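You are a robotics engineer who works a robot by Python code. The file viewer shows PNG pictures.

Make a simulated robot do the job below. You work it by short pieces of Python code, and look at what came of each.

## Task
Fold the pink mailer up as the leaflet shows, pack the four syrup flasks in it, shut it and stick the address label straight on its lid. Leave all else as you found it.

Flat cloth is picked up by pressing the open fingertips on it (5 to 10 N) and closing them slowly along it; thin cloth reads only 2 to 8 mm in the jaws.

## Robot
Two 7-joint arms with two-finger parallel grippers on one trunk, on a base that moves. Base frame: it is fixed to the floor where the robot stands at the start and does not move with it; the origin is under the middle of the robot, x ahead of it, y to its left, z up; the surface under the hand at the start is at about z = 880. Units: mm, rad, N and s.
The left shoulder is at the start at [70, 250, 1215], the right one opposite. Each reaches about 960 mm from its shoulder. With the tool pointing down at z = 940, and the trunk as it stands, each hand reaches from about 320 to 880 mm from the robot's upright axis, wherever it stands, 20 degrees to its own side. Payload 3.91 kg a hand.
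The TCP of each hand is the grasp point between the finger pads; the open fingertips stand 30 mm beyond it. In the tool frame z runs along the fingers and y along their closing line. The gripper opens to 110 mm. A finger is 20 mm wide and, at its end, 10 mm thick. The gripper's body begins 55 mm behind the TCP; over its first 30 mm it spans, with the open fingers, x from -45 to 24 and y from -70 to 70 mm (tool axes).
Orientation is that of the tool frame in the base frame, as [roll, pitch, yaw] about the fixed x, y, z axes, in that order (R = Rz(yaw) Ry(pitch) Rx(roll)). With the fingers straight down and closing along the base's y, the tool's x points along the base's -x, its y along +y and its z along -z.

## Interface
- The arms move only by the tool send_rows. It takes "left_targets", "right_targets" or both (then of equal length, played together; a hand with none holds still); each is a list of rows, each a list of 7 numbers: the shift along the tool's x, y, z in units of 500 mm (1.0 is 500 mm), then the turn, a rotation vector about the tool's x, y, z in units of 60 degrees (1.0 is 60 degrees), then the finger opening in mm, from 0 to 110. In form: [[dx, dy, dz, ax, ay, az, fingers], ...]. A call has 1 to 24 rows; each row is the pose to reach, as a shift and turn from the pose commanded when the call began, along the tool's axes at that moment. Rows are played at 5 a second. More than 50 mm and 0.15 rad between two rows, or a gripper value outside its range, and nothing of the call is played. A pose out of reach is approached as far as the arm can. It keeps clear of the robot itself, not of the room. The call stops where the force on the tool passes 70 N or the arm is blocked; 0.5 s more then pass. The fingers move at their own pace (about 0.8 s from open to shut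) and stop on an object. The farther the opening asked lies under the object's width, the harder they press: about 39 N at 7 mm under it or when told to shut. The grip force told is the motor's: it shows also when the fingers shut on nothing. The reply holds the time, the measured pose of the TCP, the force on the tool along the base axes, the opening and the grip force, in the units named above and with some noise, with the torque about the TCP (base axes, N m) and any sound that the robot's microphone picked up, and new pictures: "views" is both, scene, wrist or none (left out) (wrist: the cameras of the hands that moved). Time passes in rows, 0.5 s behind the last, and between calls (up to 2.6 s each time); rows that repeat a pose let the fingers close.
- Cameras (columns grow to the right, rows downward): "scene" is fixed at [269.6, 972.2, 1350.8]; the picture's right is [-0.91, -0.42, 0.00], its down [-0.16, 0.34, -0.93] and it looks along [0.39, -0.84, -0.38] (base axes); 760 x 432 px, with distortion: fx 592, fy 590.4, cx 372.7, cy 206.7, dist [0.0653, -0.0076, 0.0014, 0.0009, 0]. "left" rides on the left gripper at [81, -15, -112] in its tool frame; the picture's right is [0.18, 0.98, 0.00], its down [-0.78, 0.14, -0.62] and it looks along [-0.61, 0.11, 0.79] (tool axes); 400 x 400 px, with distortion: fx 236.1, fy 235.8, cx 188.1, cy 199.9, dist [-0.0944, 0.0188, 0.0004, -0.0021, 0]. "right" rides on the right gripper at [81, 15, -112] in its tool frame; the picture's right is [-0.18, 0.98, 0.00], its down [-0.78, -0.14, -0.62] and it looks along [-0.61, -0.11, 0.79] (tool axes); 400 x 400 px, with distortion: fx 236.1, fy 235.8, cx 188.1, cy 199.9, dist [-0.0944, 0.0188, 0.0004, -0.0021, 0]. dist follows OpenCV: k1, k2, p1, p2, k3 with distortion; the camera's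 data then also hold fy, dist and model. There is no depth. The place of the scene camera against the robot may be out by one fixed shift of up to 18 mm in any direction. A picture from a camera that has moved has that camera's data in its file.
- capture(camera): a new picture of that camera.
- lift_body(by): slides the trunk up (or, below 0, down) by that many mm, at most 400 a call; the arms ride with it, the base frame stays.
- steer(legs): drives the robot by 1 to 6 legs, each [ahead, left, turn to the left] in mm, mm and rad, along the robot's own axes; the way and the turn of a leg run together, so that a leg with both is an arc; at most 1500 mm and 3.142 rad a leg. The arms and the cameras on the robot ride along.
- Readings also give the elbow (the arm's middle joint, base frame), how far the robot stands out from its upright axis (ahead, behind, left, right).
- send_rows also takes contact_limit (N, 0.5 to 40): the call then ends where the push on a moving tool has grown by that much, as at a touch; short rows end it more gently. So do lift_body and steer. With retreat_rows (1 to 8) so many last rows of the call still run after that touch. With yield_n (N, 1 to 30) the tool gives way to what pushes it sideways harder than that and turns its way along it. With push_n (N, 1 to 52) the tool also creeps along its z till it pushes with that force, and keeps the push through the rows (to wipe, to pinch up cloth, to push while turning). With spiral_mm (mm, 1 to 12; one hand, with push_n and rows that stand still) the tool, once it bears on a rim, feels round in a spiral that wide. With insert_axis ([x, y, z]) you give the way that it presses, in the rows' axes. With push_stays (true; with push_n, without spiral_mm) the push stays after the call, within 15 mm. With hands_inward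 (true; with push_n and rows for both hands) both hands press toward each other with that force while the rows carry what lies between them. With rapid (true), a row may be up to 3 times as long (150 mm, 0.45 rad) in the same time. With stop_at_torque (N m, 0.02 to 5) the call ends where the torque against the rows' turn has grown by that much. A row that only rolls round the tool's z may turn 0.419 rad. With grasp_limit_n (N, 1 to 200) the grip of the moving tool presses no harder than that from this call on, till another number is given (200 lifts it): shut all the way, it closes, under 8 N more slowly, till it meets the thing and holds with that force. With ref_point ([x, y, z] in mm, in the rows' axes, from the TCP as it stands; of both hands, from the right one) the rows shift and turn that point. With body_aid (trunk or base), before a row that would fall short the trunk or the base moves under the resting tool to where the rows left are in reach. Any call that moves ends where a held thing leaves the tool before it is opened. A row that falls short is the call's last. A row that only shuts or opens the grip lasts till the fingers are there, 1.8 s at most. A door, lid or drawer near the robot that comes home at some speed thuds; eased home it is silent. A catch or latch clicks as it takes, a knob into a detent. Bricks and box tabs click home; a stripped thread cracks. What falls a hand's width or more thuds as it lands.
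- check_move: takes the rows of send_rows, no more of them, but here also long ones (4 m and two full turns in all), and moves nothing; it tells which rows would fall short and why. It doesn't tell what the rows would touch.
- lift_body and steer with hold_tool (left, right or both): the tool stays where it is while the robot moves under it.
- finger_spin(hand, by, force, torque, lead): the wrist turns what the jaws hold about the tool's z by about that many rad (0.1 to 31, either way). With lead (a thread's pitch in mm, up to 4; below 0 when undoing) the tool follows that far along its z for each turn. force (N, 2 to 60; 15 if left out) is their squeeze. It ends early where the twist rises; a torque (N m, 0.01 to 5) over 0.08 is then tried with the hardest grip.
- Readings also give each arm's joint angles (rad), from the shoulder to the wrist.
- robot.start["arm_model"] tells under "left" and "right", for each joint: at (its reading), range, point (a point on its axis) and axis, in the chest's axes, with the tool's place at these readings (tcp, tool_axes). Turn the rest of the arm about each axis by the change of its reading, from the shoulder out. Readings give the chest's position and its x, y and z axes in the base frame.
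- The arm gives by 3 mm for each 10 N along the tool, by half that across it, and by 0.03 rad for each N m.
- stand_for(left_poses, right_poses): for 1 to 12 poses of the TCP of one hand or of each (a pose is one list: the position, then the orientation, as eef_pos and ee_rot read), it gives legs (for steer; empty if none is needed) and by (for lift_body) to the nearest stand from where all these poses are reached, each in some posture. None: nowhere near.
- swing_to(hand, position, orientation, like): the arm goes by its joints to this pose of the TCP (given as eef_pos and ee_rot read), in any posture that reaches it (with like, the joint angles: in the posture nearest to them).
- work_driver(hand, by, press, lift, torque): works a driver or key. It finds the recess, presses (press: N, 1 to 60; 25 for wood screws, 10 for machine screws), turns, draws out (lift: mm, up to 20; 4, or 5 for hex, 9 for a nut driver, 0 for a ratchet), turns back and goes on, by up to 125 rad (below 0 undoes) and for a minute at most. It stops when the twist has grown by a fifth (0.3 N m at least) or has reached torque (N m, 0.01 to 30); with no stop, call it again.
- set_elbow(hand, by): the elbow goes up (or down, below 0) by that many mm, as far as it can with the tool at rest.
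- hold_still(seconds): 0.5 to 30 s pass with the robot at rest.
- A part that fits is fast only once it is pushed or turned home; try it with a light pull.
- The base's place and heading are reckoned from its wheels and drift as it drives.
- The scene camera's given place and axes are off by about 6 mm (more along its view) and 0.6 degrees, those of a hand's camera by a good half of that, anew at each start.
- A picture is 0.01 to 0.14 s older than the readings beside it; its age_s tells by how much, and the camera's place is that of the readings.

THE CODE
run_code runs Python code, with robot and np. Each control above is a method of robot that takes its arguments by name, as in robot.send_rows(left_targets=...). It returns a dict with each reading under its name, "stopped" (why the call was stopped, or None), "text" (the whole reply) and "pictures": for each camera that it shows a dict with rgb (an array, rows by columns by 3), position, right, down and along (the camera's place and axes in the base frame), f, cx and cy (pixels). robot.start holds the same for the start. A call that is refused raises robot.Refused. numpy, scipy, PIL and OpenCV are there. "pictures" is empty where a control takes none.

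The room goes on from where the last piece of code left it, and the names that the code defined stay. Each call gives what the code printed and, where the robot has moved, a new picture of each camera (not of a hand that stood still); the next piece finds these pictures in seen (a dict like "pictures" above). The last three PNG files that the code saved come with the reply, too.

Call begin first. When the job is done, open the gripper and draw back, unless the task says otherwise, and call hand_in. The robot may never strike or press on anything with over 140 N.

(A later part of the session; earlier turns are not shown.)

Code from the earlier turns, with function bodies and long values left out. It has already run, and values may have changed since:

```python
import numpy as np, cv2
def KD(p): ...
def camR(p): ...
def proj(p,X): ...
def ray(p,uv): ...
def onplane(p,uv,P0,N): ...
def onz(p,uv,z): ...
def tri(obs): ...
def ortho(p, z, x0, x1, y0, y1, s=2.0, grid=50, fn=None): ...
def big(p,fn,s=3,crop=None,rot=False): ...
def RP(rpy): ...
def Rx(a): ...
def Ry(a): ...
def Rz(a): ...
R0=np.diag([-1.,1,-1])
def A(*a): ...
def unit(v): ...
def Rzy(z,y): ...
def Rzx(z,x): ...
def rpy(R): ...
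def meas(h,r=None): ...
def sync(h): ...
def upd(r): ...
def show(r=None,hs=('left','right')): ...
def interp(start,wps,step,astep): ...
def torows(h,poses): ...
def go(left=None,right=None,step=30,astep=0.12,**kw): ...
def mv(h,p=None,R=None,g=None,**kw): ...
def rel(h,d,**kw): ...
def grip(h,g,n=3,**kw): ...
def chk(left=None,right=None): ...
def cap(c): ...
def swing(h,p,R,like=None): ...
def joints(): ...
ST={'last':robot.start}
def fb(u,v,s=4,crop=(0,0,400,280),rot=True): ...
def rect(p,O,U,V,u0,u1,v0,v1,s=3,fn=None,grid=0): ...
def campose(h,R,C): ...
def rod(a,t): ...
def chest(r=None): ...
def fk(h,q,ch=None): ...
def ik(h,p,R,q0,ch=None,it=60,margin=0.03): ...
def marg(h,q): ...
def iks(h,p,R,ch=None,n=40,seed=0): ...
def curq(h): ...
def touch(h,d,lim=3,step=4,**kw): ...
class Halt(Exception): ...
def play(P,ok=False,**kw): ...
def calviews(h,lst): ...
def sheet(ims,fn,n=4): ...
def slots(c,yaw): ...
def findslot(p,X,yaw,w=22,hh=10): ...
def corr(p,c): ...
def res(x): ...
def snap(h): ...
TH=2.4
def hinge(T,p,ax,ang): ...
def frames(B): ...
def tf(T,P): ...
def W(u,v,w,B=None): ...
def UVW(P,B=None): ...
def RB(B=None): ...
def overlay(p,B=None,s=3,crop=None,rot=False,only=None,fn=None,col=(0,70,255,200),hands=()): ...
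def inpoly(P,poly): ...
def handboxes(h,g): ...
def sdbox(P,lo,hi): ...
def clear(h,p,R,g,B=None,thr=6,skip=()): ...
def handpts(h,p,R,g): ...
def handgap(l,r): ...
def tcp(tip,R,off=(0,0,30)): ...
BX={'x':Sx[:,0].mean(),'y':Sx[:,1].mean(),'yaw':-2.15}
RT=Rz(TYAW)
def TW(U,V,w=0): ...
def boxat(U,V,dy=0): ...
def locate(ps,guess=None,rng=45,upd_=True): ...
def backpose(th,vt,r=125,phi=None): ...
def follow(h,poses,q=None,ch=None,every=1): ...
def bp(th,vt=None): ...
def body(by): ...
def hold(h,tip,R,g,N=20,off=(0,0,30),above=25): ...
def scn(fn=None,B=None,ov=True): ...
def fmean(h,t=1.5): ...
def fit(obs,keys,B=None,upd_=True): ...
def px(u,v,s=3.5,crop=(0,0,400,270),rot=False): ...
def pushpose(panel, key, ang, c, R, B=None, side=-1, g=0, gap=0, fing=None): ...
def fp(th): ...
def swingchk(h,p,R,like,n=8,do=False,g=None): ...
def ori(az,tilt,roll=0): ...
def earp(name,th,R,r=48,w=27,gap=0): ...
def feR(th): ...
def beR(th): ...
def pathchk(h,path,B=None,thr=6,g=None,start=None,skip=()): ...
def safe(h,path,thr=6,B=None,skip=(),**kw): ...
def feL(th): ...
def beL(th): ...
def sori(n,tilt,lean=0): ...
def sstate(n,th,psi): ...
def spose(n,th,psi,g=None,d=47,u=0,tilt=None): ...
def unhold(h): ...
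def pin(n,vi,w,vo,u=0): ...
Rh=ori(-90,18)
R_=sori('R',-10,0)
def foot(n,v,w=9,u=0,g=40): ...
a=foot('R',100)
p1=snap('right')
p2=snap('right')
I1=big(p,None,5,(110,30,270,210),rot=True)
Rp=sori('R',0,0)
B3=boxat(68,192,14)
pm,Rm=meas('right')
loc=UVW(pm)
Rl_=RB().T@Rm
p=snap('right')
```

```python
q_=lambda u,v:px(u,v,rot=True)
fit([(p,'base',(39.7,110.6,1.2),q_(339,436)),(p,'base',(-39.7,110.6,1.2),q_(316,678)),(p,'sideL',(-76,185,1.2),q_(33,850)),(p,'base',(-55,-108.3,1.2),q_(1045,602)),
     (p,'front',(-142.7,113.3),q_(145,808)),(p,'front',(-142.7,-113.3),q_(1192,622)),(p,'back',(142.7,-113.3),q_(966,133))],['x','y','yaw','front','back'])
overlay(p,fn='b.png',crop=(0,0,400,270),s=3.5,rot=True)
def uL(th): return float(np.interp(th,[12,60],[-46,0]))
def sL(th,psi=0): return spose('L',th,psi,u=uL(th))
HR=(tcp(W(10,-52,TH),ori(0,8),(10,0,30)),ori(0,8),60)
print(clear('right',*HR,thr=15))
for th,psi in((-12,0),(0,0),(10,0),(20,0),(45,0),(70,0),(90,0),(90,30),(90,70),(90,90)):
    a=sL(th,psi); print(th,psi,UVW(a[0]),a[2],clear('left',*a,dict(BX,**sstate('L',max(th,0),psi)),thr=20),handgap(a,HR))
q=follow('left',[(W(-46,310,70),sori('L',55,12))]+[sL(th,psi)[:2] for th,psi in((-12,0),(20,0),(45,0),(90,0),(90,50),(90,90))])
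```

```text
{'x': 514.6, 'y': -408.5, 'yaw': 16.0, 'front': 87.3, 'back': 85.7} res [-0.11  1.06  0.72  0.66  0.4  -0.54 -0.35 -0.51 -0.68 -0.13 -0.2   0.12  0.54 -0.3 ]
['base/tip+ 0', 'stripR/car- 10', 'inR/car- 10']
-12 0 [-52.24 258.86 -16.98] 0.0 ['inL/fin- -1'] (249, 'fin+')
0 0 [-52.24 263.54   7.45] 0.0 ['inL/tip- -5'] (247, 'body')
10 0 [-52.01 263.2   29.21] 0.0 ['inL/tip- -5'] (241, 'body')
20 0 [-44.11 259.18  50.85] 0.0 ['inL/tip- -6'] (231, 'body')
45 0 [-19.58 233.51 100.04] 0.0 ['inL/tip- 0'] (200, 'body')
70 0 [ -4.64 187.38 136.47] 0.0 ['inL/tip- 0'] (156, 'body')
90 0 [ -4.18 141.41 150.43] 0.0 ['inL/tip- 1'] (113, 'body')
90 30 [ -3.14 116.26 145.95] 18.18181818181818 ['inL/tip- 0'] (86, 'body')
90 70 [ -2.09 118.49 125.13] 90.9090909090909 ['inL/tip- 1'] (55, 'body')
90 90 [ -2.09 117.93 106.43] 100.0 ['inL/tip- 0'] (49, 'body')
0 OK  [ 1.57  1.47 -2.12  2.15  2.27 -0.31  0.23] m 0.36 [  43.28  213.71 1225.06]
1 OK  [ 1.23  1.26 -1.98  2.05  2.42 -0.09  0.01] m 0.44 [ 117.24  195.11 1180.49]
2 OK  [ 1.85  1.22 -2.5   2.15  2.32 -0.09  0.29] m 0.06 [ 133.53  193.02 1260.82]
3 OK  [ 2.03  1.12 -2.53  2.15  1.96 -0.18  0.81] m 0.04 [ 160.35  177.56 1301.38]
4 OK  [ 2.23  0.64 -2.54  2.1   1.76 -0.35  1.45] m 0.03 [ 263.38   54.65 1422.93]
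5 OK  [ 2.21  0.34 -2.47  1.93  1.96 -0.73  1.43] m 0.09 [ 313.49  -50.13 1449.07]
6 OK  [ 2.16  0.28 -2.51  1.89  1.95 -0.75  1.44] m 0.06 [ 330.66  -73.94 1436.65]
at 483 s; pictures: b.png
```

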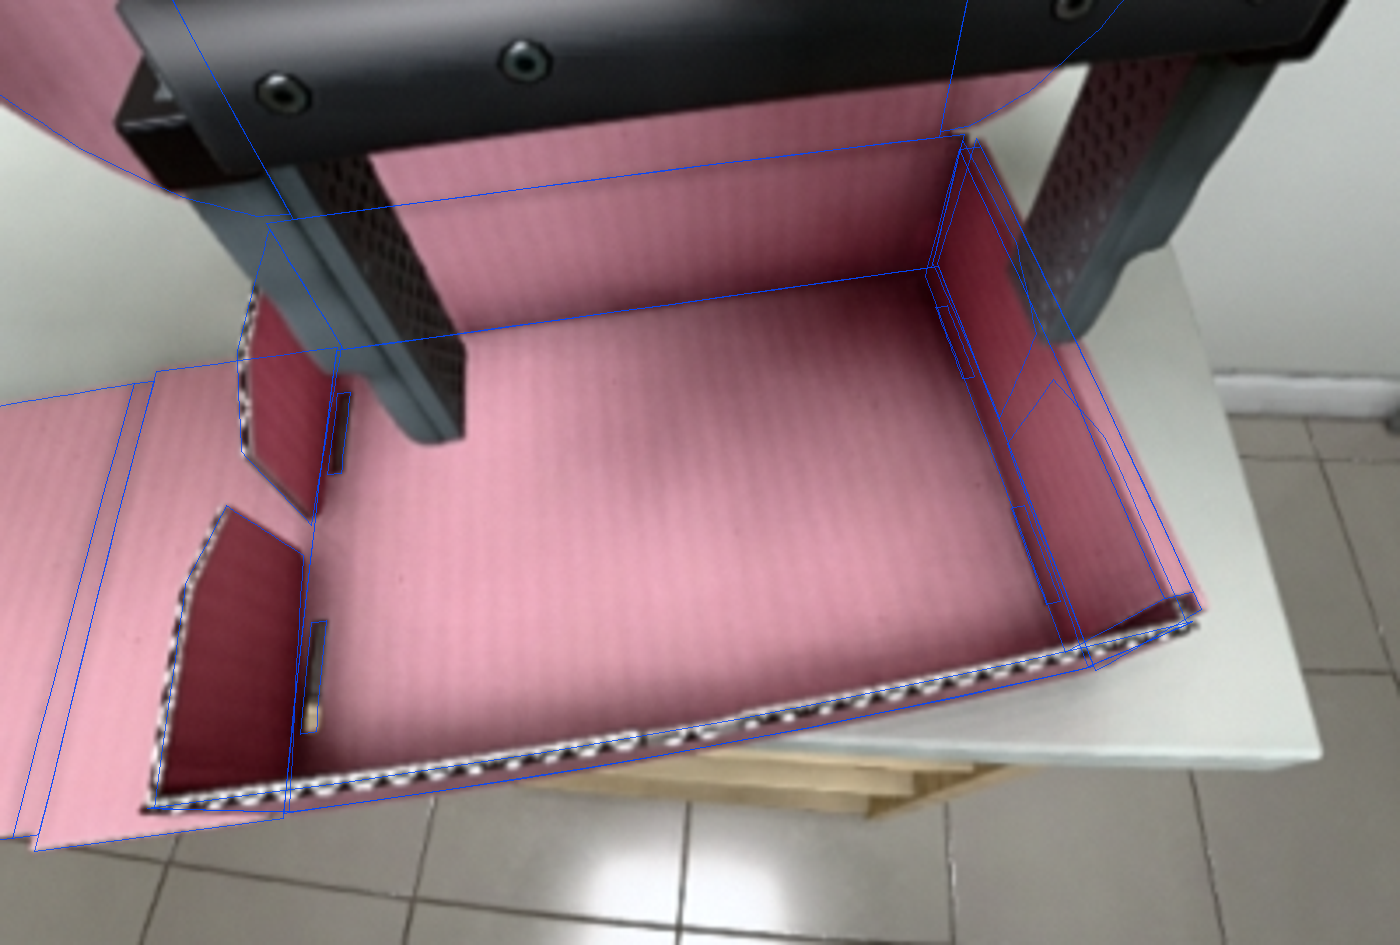

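```python
safe('right',[(W(-5,-48,130),ori(0,8),60),(W(4,-48,70),ori(0,8),60)])
r=hold('right',W(10,-48,TH),ori(0,8),60,N=25,off=(10,0,30),above=20)
R_=sL(-16)[1]
safe('left',[(W(-52,310,80),R_,0),(W(-52,305,-22),R_,0)])
go(left=[(W(-52,262,-22),R_,0)],step=8,contact_limit=4)
joints()
p=snap('left'); overlay(p,fn='c.png',crop=(0,0,400,270),s=3.5,rot=True); show()
```

```text
R [ 541.3 -451.   914.4] err [-1.65 -0.72  6.7 ] 0.4deg F [-0.1, 0.0, -0.3] g 60.4 0.0
  STOP stopped in row 5 (right hand): the force on the tool changed by as much as was asked; the commanded pose now lies on the row's line, as far along as the tool got
   right joints allow a turn about the tool's z of: [1.92, -4.014] | stopped in row 5 (right hand): the force on the tool changed by as much as was asked; the commanded pose now lies on the row's line, as far along as the tool got
  R [ 540.8 -450.3  913.8] err [-0.5  0.7 -0.6] 0.4deg F [-0.1, -2.9, 25.3] g 60.3 0.0
   right joints allow a turn about the tool's z of: [1.92, -4.014]
  L [ 393.7 -170.1  859.3] err [1.32 0.87 1.1 ] 0.2deg F [-0.1, -0.2, -0.3] g 0.0 27.9
   left joints allow a turn about the tool's z of: [3.491, -3.316]
left [1.189, 1.269, -1.93, 2.047, 2.314, -0.113, 0.115] elbow [104.7, 196.0, 1173.1]
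right [1.613, 0.342, -1.962, 1.628, 1.454, -1.121, 1.089] elbow [403.9, -784.1, 1240.0]
chest [-59.9, -436.7, 1230.4] [-63.8, -437.4, 0.042]
  L [ 394.2 -170.2  859.8] err [1.82 0.77 1.6 ] 0.2deg F [0.1, 1.1, 0.0] g 0.0 28.2
  R [ 540.8 -450.2  913.8] err [0.  0.1 0. ] 0.1deg F [0.0, -3.4, 24.3] g 60.3 0.1
at 495 s; pictures: scene, right, left, c.png
```

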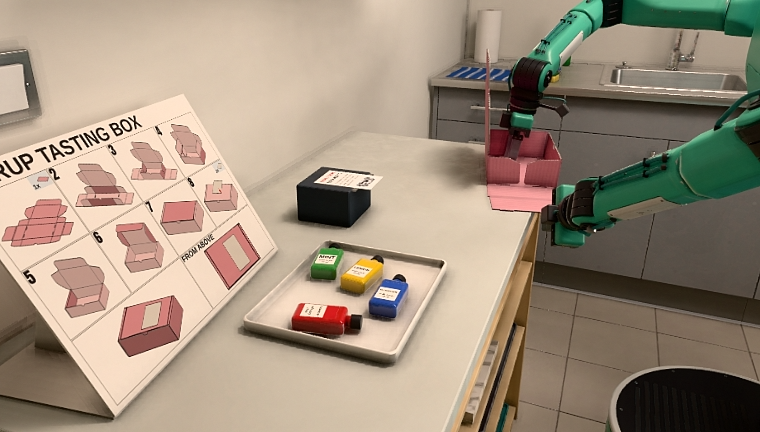

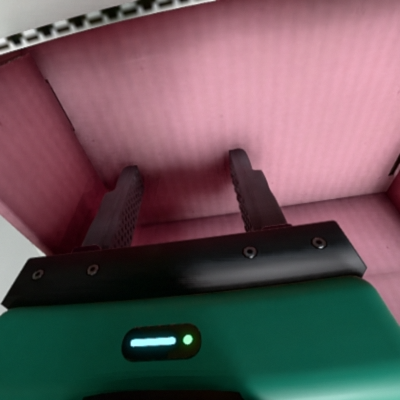

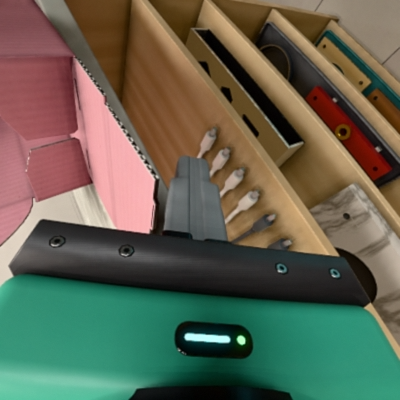

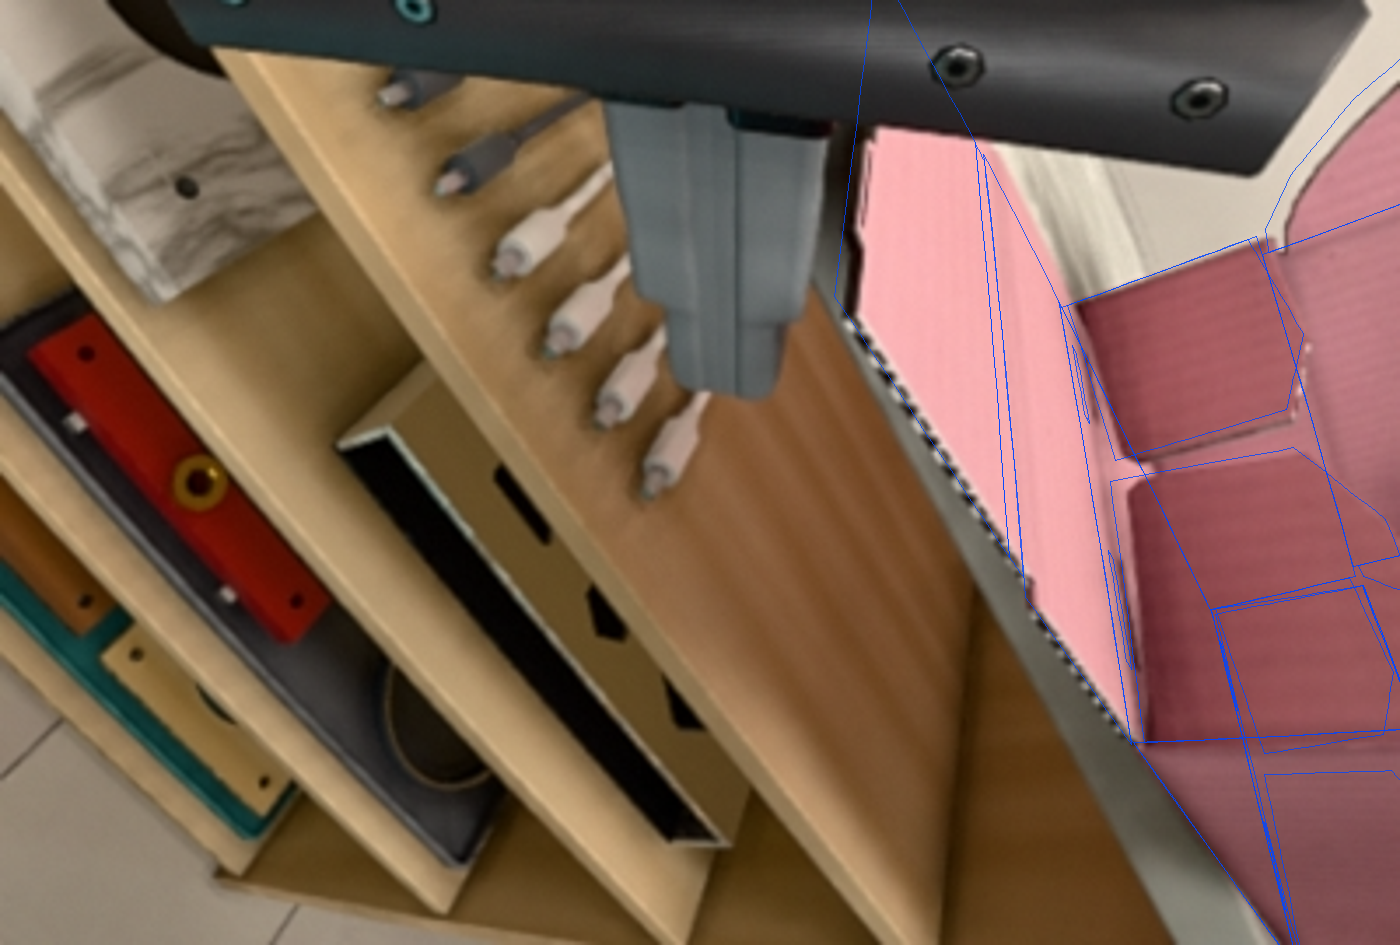

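```python
sync('left')
r=go(left=[sL(th) for th in np.arange(-4,61,4)]+[sL(60)]*2,step=9); print(r.get('left_mean force'))
r=go(left=[sL(th) for th in np.arange(63,91,3)]+[sL(90)]*3); print(r.get('left_mean force'))
p=snap('left'); overlay(p,dict(BX,**sstate('L',90,0)),fn='a.png',crop=(0,0,400,270),s=3,rot=True)
r=go(left=[sL(90,ps) for ps in np.arange(4,89,4)]+[sL(90,88)]*2); print(r.get('left_mean force'))
p=snap('left'); overlay(p,dict(BX,**sstate('L',90,88)),fn='b.png',crop=(0,0,400,270),s=3,rot=True); scn('c.png',ov=False)
```

```text
L [ 450.2 -209.1 1004.9] err [-2.4   0.86  0.72] 0.7deg F [0.2, 0.1, -0.9] g 0.0 27.5
   left joints allow a turn about the tool's z of: [4.189, -1.92]
[-1.36, 0.41, -0.01]
  L [ 469.6 -275.2 1029.5] err [-1.99 -1.5  -1.13] 0.3deg F [0.5, 1.3, 0.2] g 0.0 27.6
   left joints allow a turn about the tool's z of: [4.363, -1.571]
[0.22, 0.66, 0.2]
  L [ 477.8 -297.9  987.8] err [-2.22 -2.4  -0.77] 0.6deg F [0.0, -0.8, 2.4] g 99.7 0.9
   left joints allow a turn about the tool's z of: [4.538, -1.571]
[0.45, -0.93, 1.75]
at 511 s; pictures: scene, left, a.png, b.png, c.png
```

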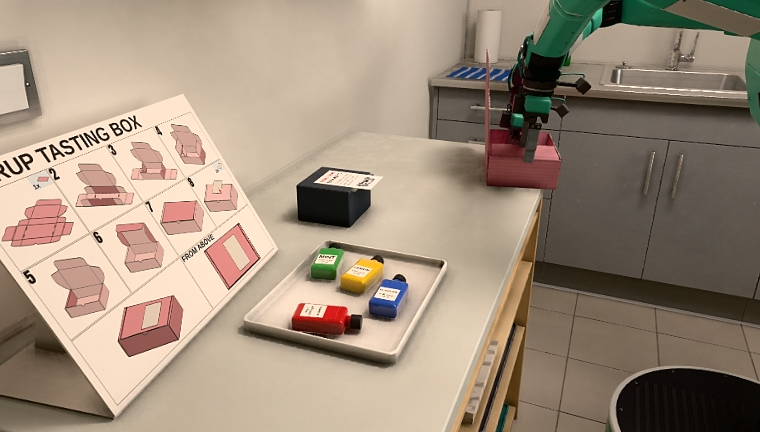

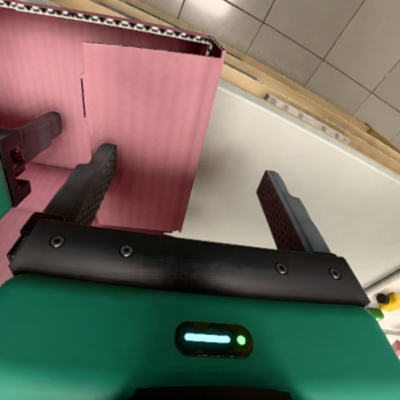

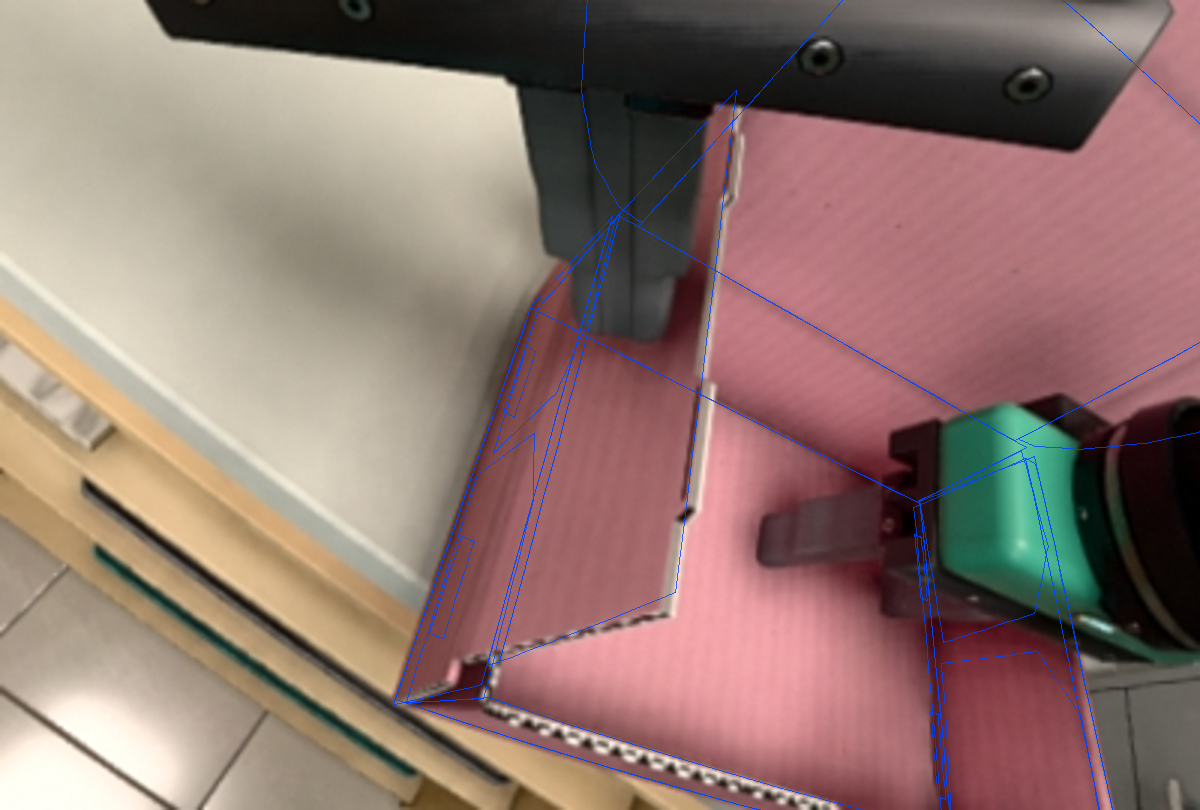

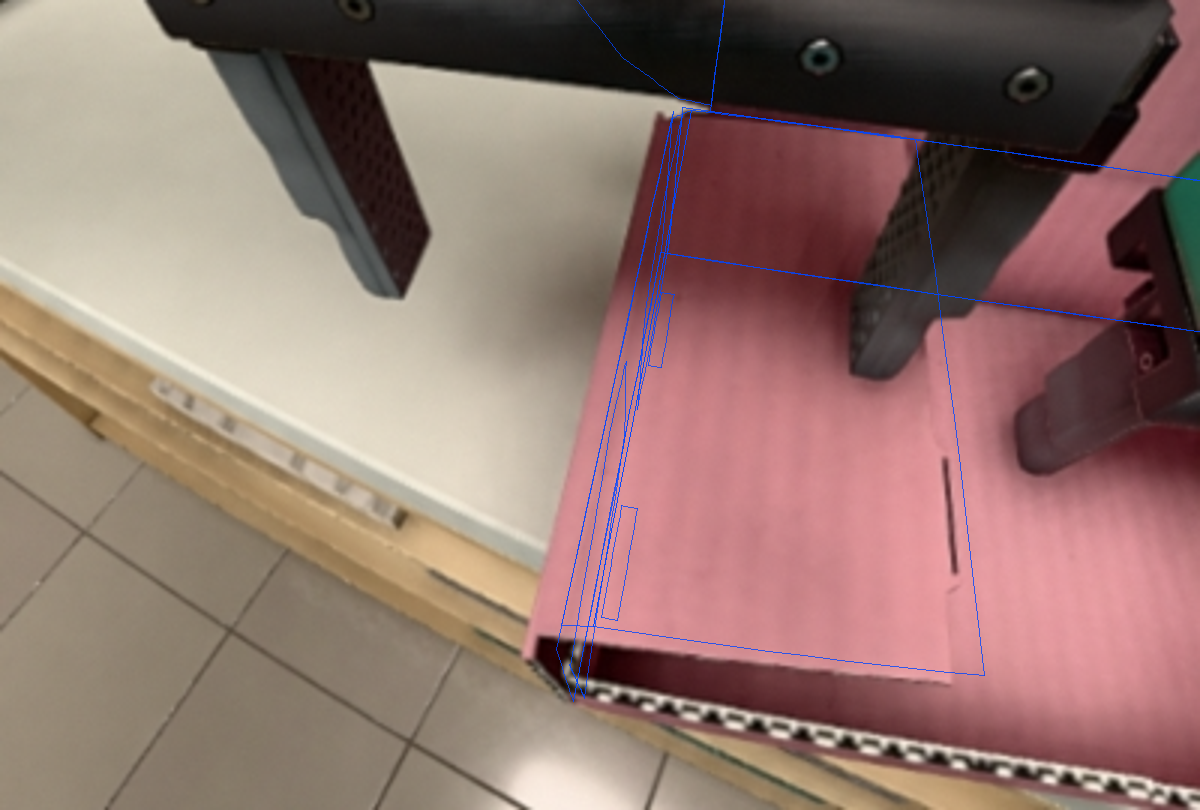

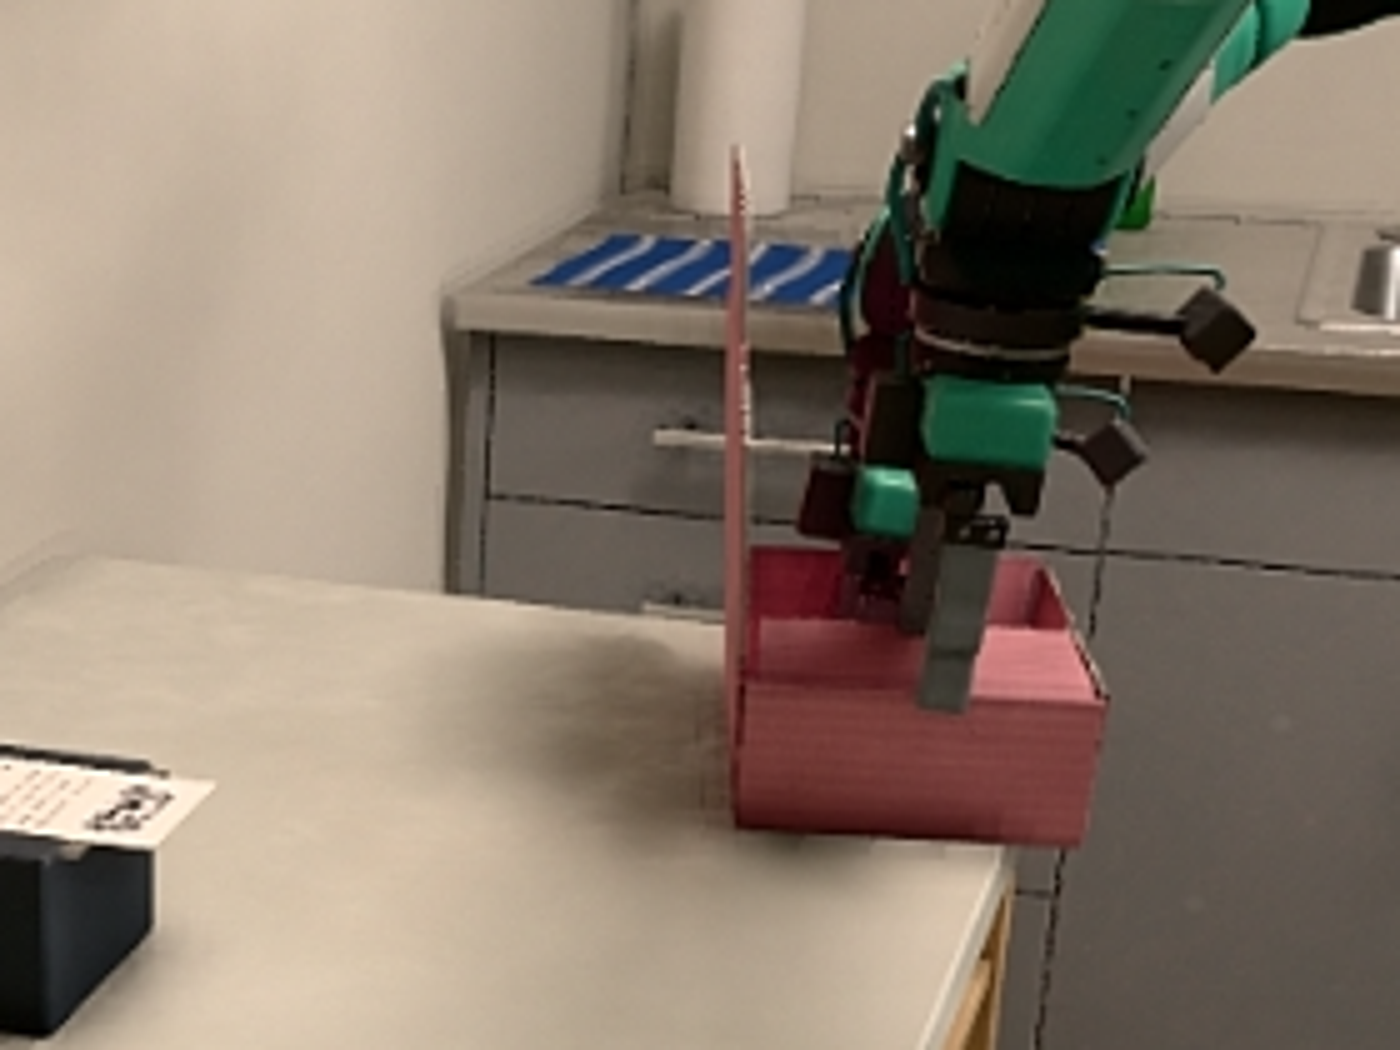

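```python
sync('left')
r=go(left=[pin('L',69,70,167),pin('L',69,63,167),pin('L',69,57,161),(*pin('L',69,55,120),8),pin('L',70,50,119),pin('L',73,44,119),pin('L',77,39,119),pin('L',77,39,119),pin('L',77,39,119)],ok=True); print(r.get('left_mean force'))
p=snap('left'); I1=overlay(p,dict(BX,**sstate('L',90,135)),crop=(0,0,400,270),s=3,rot=True); I1.save('a.png')
for vi,w in((82,32),(89,27),(95,24),(100,23),(104,23),(108,23)):
    r=go(left=[pin('L',vi,w,118.5)]*4,ok=True)
p=snap('left'); overlay(p,dict(BX,**sstate('L',90,180)),fn='b.png',crop=(0,0,400,270),s=3,rot=True); show()
```

```text
L [ 486.3 -314.8  950.5] err [-0.27 -0.24  1.32] 0.2deg F [0.4, -0.5, 3.0] g 42.5 0.3
   left joints allow a turn about the tool's z of: [4.538, -1.047]
[0.61, -0.52, 2.92]
  L [ 484.8 -312.9  942.1] err [-1.15 -0.5  -0.08] 0.6deg F [1.4, -2.4, 1.1] g 37.0 0.5
   left joints allow a turn about the tool's z of: [4.538, -1.222]
  L [ 485.9 -308.9  937.8] err [0.91 0.13 0.62] 0.4deg F [0.9, -1.2, 1.5] g 30.0 1.0
   left joints allow a turn about the tool's z of: [4.538, -1.571]
  L [ 484.3 -305.5  934.1] err [ 0.14  0.65 -0.08] 0.1deg F [1.0, -1.8, -0.1] g 23.7 9.9
   left joints allow a turn about the tool's z of: [4.538, -1.571]
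  L [ 484.5 -304.5  935.5] err [ 1.03 -0.75  2.32] 0.6deg F [1.5, -3.2, 4.4] g 20.6 11.6
   left joints allow a turn about the tool's z of: [4.538, -1.571]
  L [ 483.7 -302.6  935.8] err [ 0.78 -0.78  2.62] 0.9deg F [2.9, -4.3, 6.4] g 17.7 20.2
   left joints allow a turn about the tool's z of: [4.538, -1.571]
  L [ 482.3 -301.1  937. ] err [-0.07 -1.2   3.82] 0.6deg F [3.0, -3.1, 6.1] g 12.0 6.8
   left joints allow a turn about the tool's z of: [4.538, -1.571]
  L [ 482.3 -301.1  937. ] err [-0.07 -1.2   3.82] 0.5deg F [3.1, -3.5, 7.5] g 12.0 7.0
  R [ 541.3 -449.7  913.7] err [ 0.5  0.6 -0.1] 0.1deg F [-0.5, -1.3, 24.5] g 60.5 0.1
at 522 s; pictures: scene, left, a.png, b.png
```

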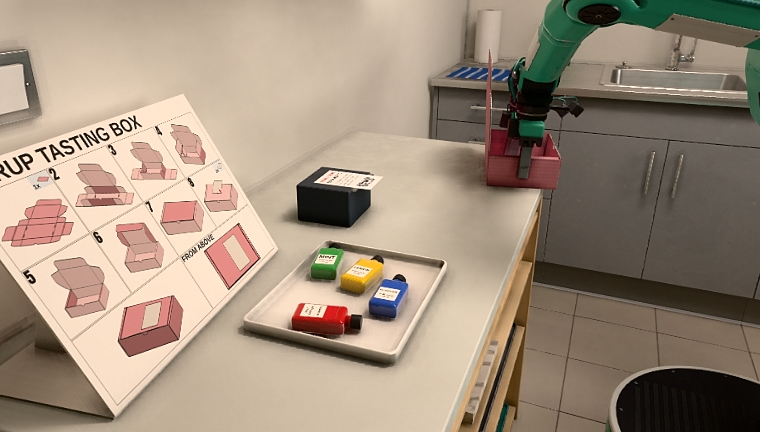

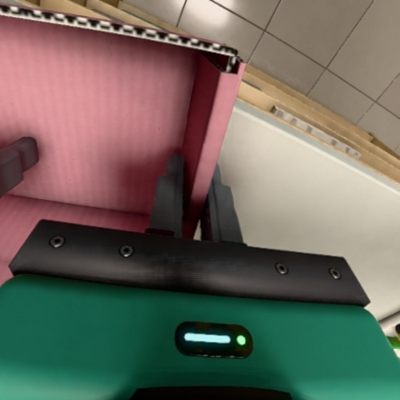

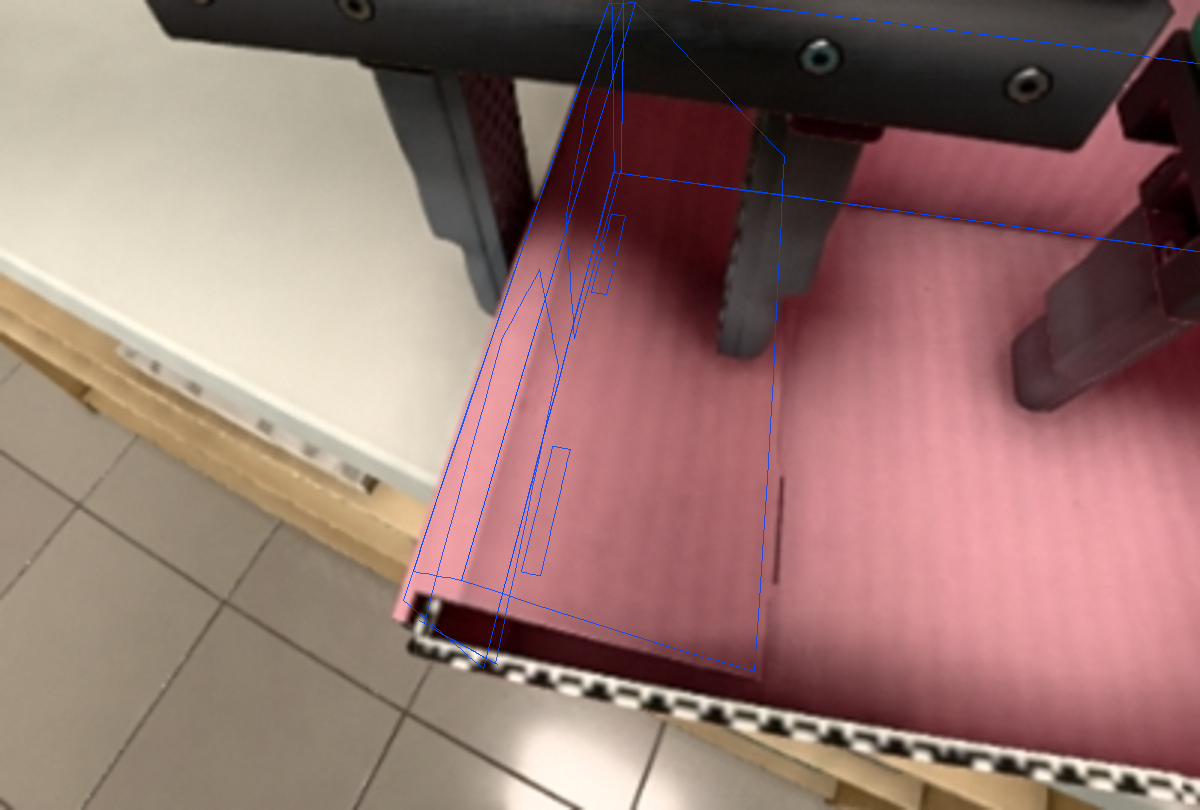

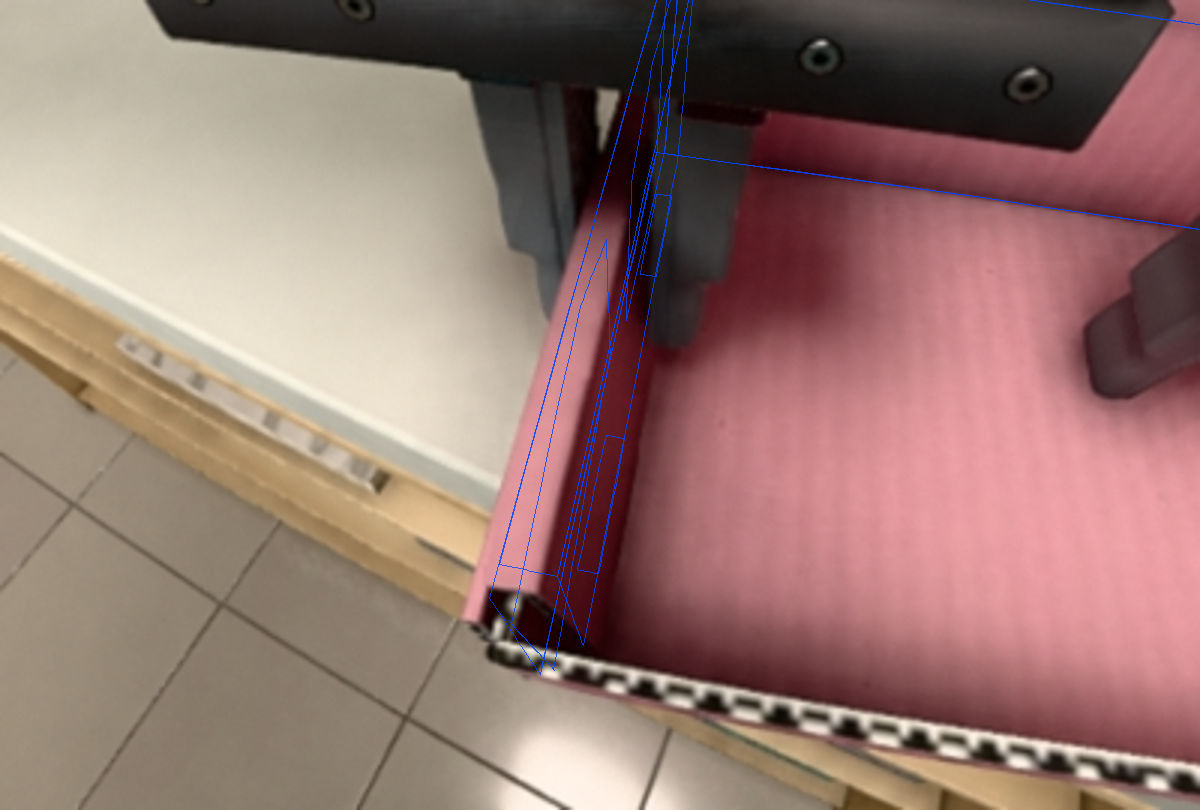

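```python
r=go(left=[pin('L',110,23,117)]*4,ok=True)
r=go(left=[pin('L',111.7,23,115.3)]*4,ok=True)
r=go(left=[pin('L',100,25,122)]*4,ok=True); sync('left')
a=foot('L',100); print(handgap(a,(*meas('right'),60)))
go(left=[a],step=8,quiet=True); sync('left'); go(left=[a],quiet=True)
p1=snap('left')
r=go(left=[foot('L',116)],step=1,contact_limit=12); print(UVW(meas('left')[0]+meas('left')[1]@A(0,-20,30)))
p2=snap('left'); show()
go(left=[a],step=3,quiet=True); p3=snap('left')
sheet([big(p,None,4.5,(130,30,250,210),rot=True) for p in(p1,p2,p3)],'a.png',3)
```

```text
L [ 482.2 -300.7  937. ] err [-0.1  -1.04  3.82] 0.4deg F [0.6, -2.3, 8.9] g 9.9 15.0
   left joints allow a turn about the tool's z of: [4.538, -1.571]
  L [ 481.5 -299.4  935.7] err [-0.8   0.26  2.52] 0.3deg F [0.2, -1.1, 8.1] g 8.7 23.5
   left joints allow a turn about the tool's z of: [4.538, -1.571]
  L [ 484.1 -301.3  935.5] err [1.11 0.77 0.32] 0.2deg F [-0.8, -0.8, -0.8] g 21.7 0.1
   left joints allow a turn about the tool's z of: [4.538, -1.571]
(32, 'body')
  L [ 479.6 -288.9  923.4] err [ 0.98 -5.85  1.18] 0.9deg F [1.8, -5.2, -1.2] g 40.4 3.3
  STOP stopped in row 16 (left hand): the force on the tool changed by as much as was asked; the commanded pose now lies on the row's line, as far along as the tool got
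   left joints allow a turn about the tool's z of: [4.363, -1.571] | stopped in row 16 (left hand): the force on the tool changed by as much as was asked; the commanded pose now lies on the row's line, as far along as the tool got
[ -0.67 109.58  10.42]
  L [ 479.9 -289.1  923.6] err [ 0.3 -0.2  0.2] 0.6deg F [-0.3, -6.1, -2.2] g 40.8 3.0
  R [ 541.3 -449.5  913.8] err [0.5 0.8 0. ] 0.1deg F [-0.6, 1.1, 25.4] g 60.5 0.2
at 533 s; pictures: scene, left, a.png
```

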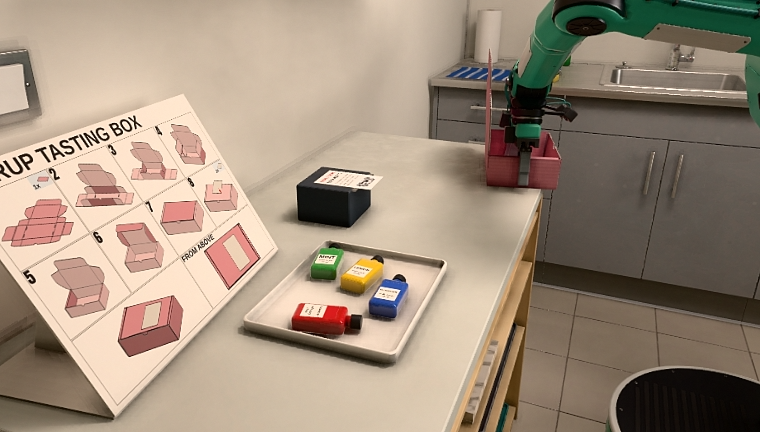

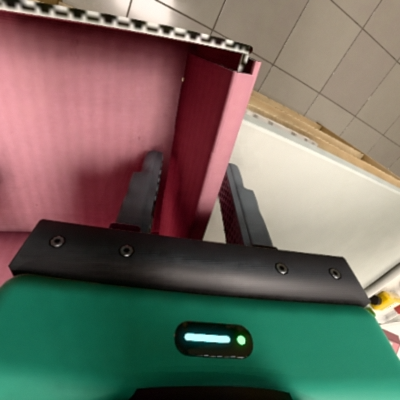

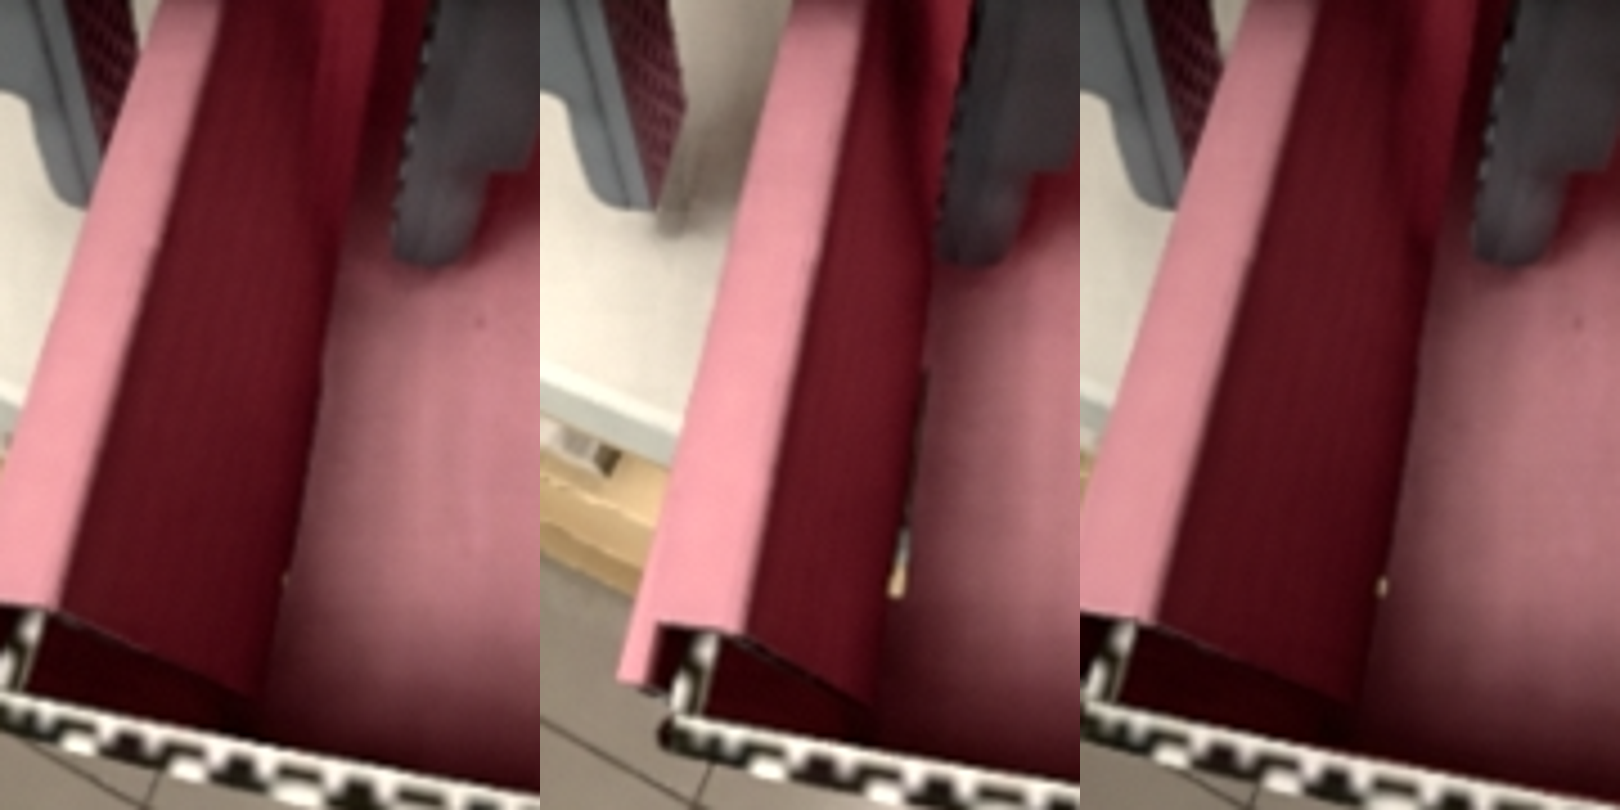

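```python
BX.update(sideL=90,stripL=90,inL=90,feL=90,beL=90)
go(left=[pin('L',100,25,125)],quiet=True,step=6); sync('left')
unhold('right')
safe('right',[(W(0,-48,130),None,None),(A(450,-680,1080),RT@R0,30)],skip=('base',),thr=3)
Rp=sori('L',0,0)
go(left=[(W(0,112.5,55),Rp,25)],quiet=True); sync('left')
go(left=[(W(0,112.5,55),Rp,25)],quiet=True)
r=go(left=[(None,None,0)]*6,grasp_limit_n=15,ok=True)
pm,Rm=meas('left'); loc=UVW(pm); Rl_=RB().T@Rm; sync('left'); print(loc)
Bm=boxat(110,240,4); B4=boxat(122,365,0); print(B4)
r=go(left=[(W(*loc,Bm)+A(0,0,0.7),RB(Bm)@Rl_,None,14),(W(*loc,B4)+A(0,0,0.7),RB(B4)@Rl_,None,14)])
BX.update(B4)
r=go(left=[(None,None,30)]*4,grasp_limit_n=200,quiet=True); sync('left')
safe('left',[(W(0,112,125),None,30),(W(-20,10,160),ori(0,0),110)],thr=3)
p=snap('left'); overlay(p,fn='b.png',crop=(0,0,400,270),s=3.5,rot=True)
```

```text
L [ 482.5 -300.3  937.6] err [-1.08  0.03  2.4 ] 0.2deg F [-0.4, -0.8, 0.8] g 8.9 21.5
   left joints allow a turn about the tool's z of: [4.363, -1.571]
[ -1.03 112.83  57.4 ]
{'x': 561.2856296233361, 'y': -235.1184447210553, 'yaw': 2.45}
  L [ 557.2 -122.3  935.5] err [ 1.76  0.13 -2.8 ] 0.4deg F [0.4, -1.0, 2.5] g 8.9 21.4
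   left joints allow a turn about the tool's z of: [3.665, -2.269]
at 553 s; pictures: scene, right, left, b.png
```

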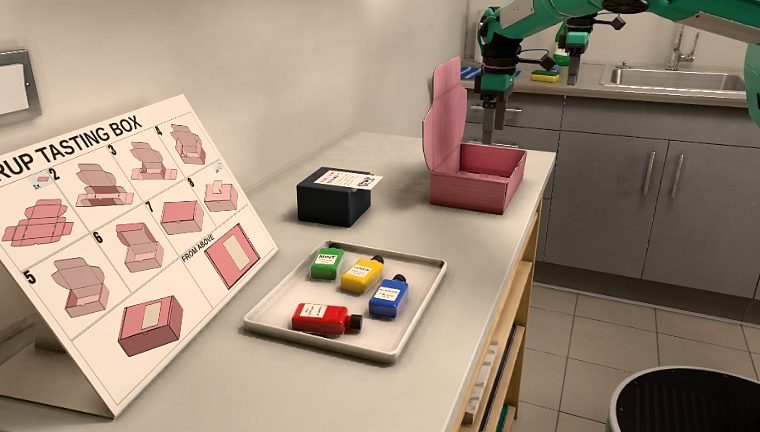

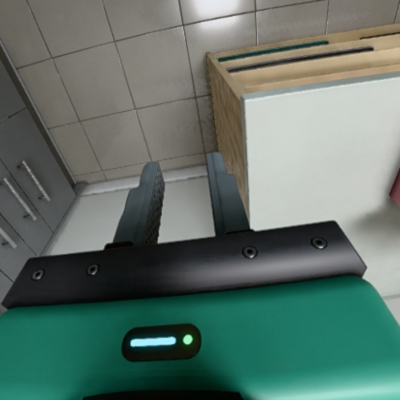

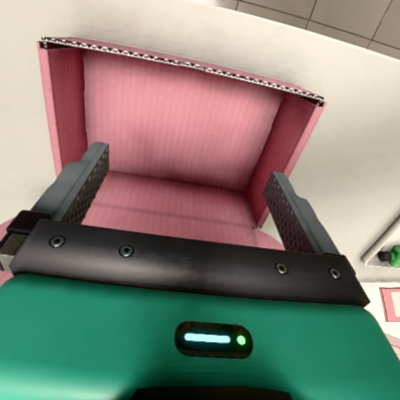

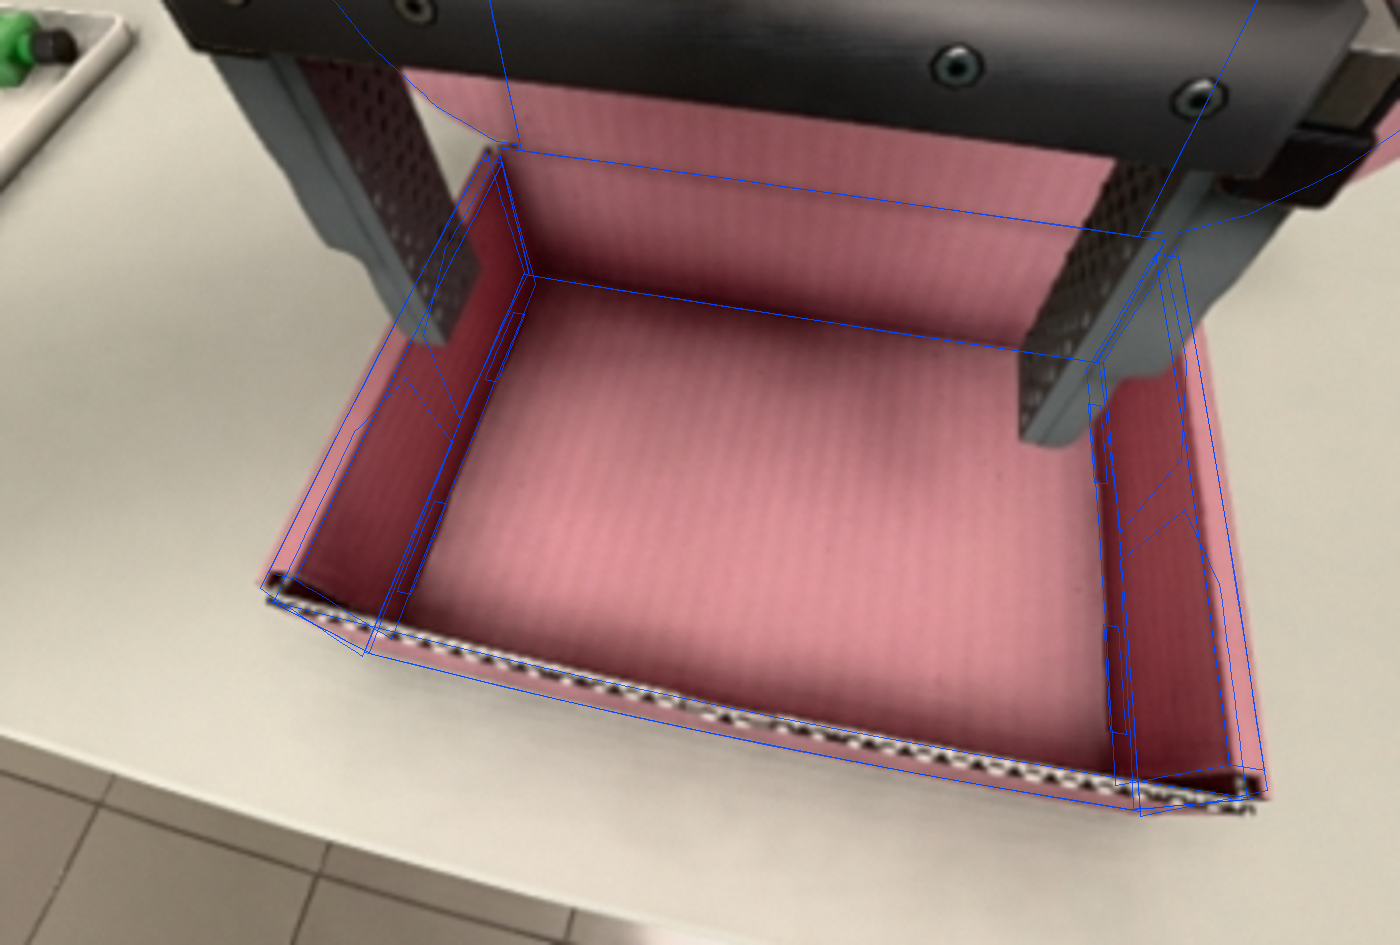

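```python
safe('left',[(A(470,-90,1090),RT@R0,110)])
mv('right',(440,-720,1100),RT@R0,110,quiet=True)
r=upd(robot.steer(legs=[[35,215,0]])); print(r['stopped'],r['robot x, y, heading']); sync('left'); sync('right'); joints()
safe('left',[(A(570,280,1080),R0,110)])
PF1=snap('left')
safe('left',[(A(640,230,1040),Rz(30)@R0,110)])
PF2=snap('left')
safe('right',[(W(-20,-10,160),ori(0,0),110)])
p=snap('right'); overlay(p,fn='c.png',crop=(0,0,400,270),s=3.5,rot=True)
ortho(PF1,905,490,780,120,450,s=4,fn='a.png',grid=20); ortho(PF2,905,490,780,120,450,s=4,fn='b.png',grid=20)
```

```text
None [-37.7, -221.5, 0.037]
left [2.082, 1.012, -2.087, 1.902, 1.801, -1.419, 0.803] elbow [217.2, 368.5, 1331.1]
right [1.988, 1.084, -1.894, 2.089, 1.759, -1.515, 0.969] elbow [245.7, -806.4, 1307.1]
chest [-30.2, -220.3, 1229.0] [-37.7, -221.5, 0.037]
at 566 s; pictures: scene, right, left, c.png, a.png, b.png
```

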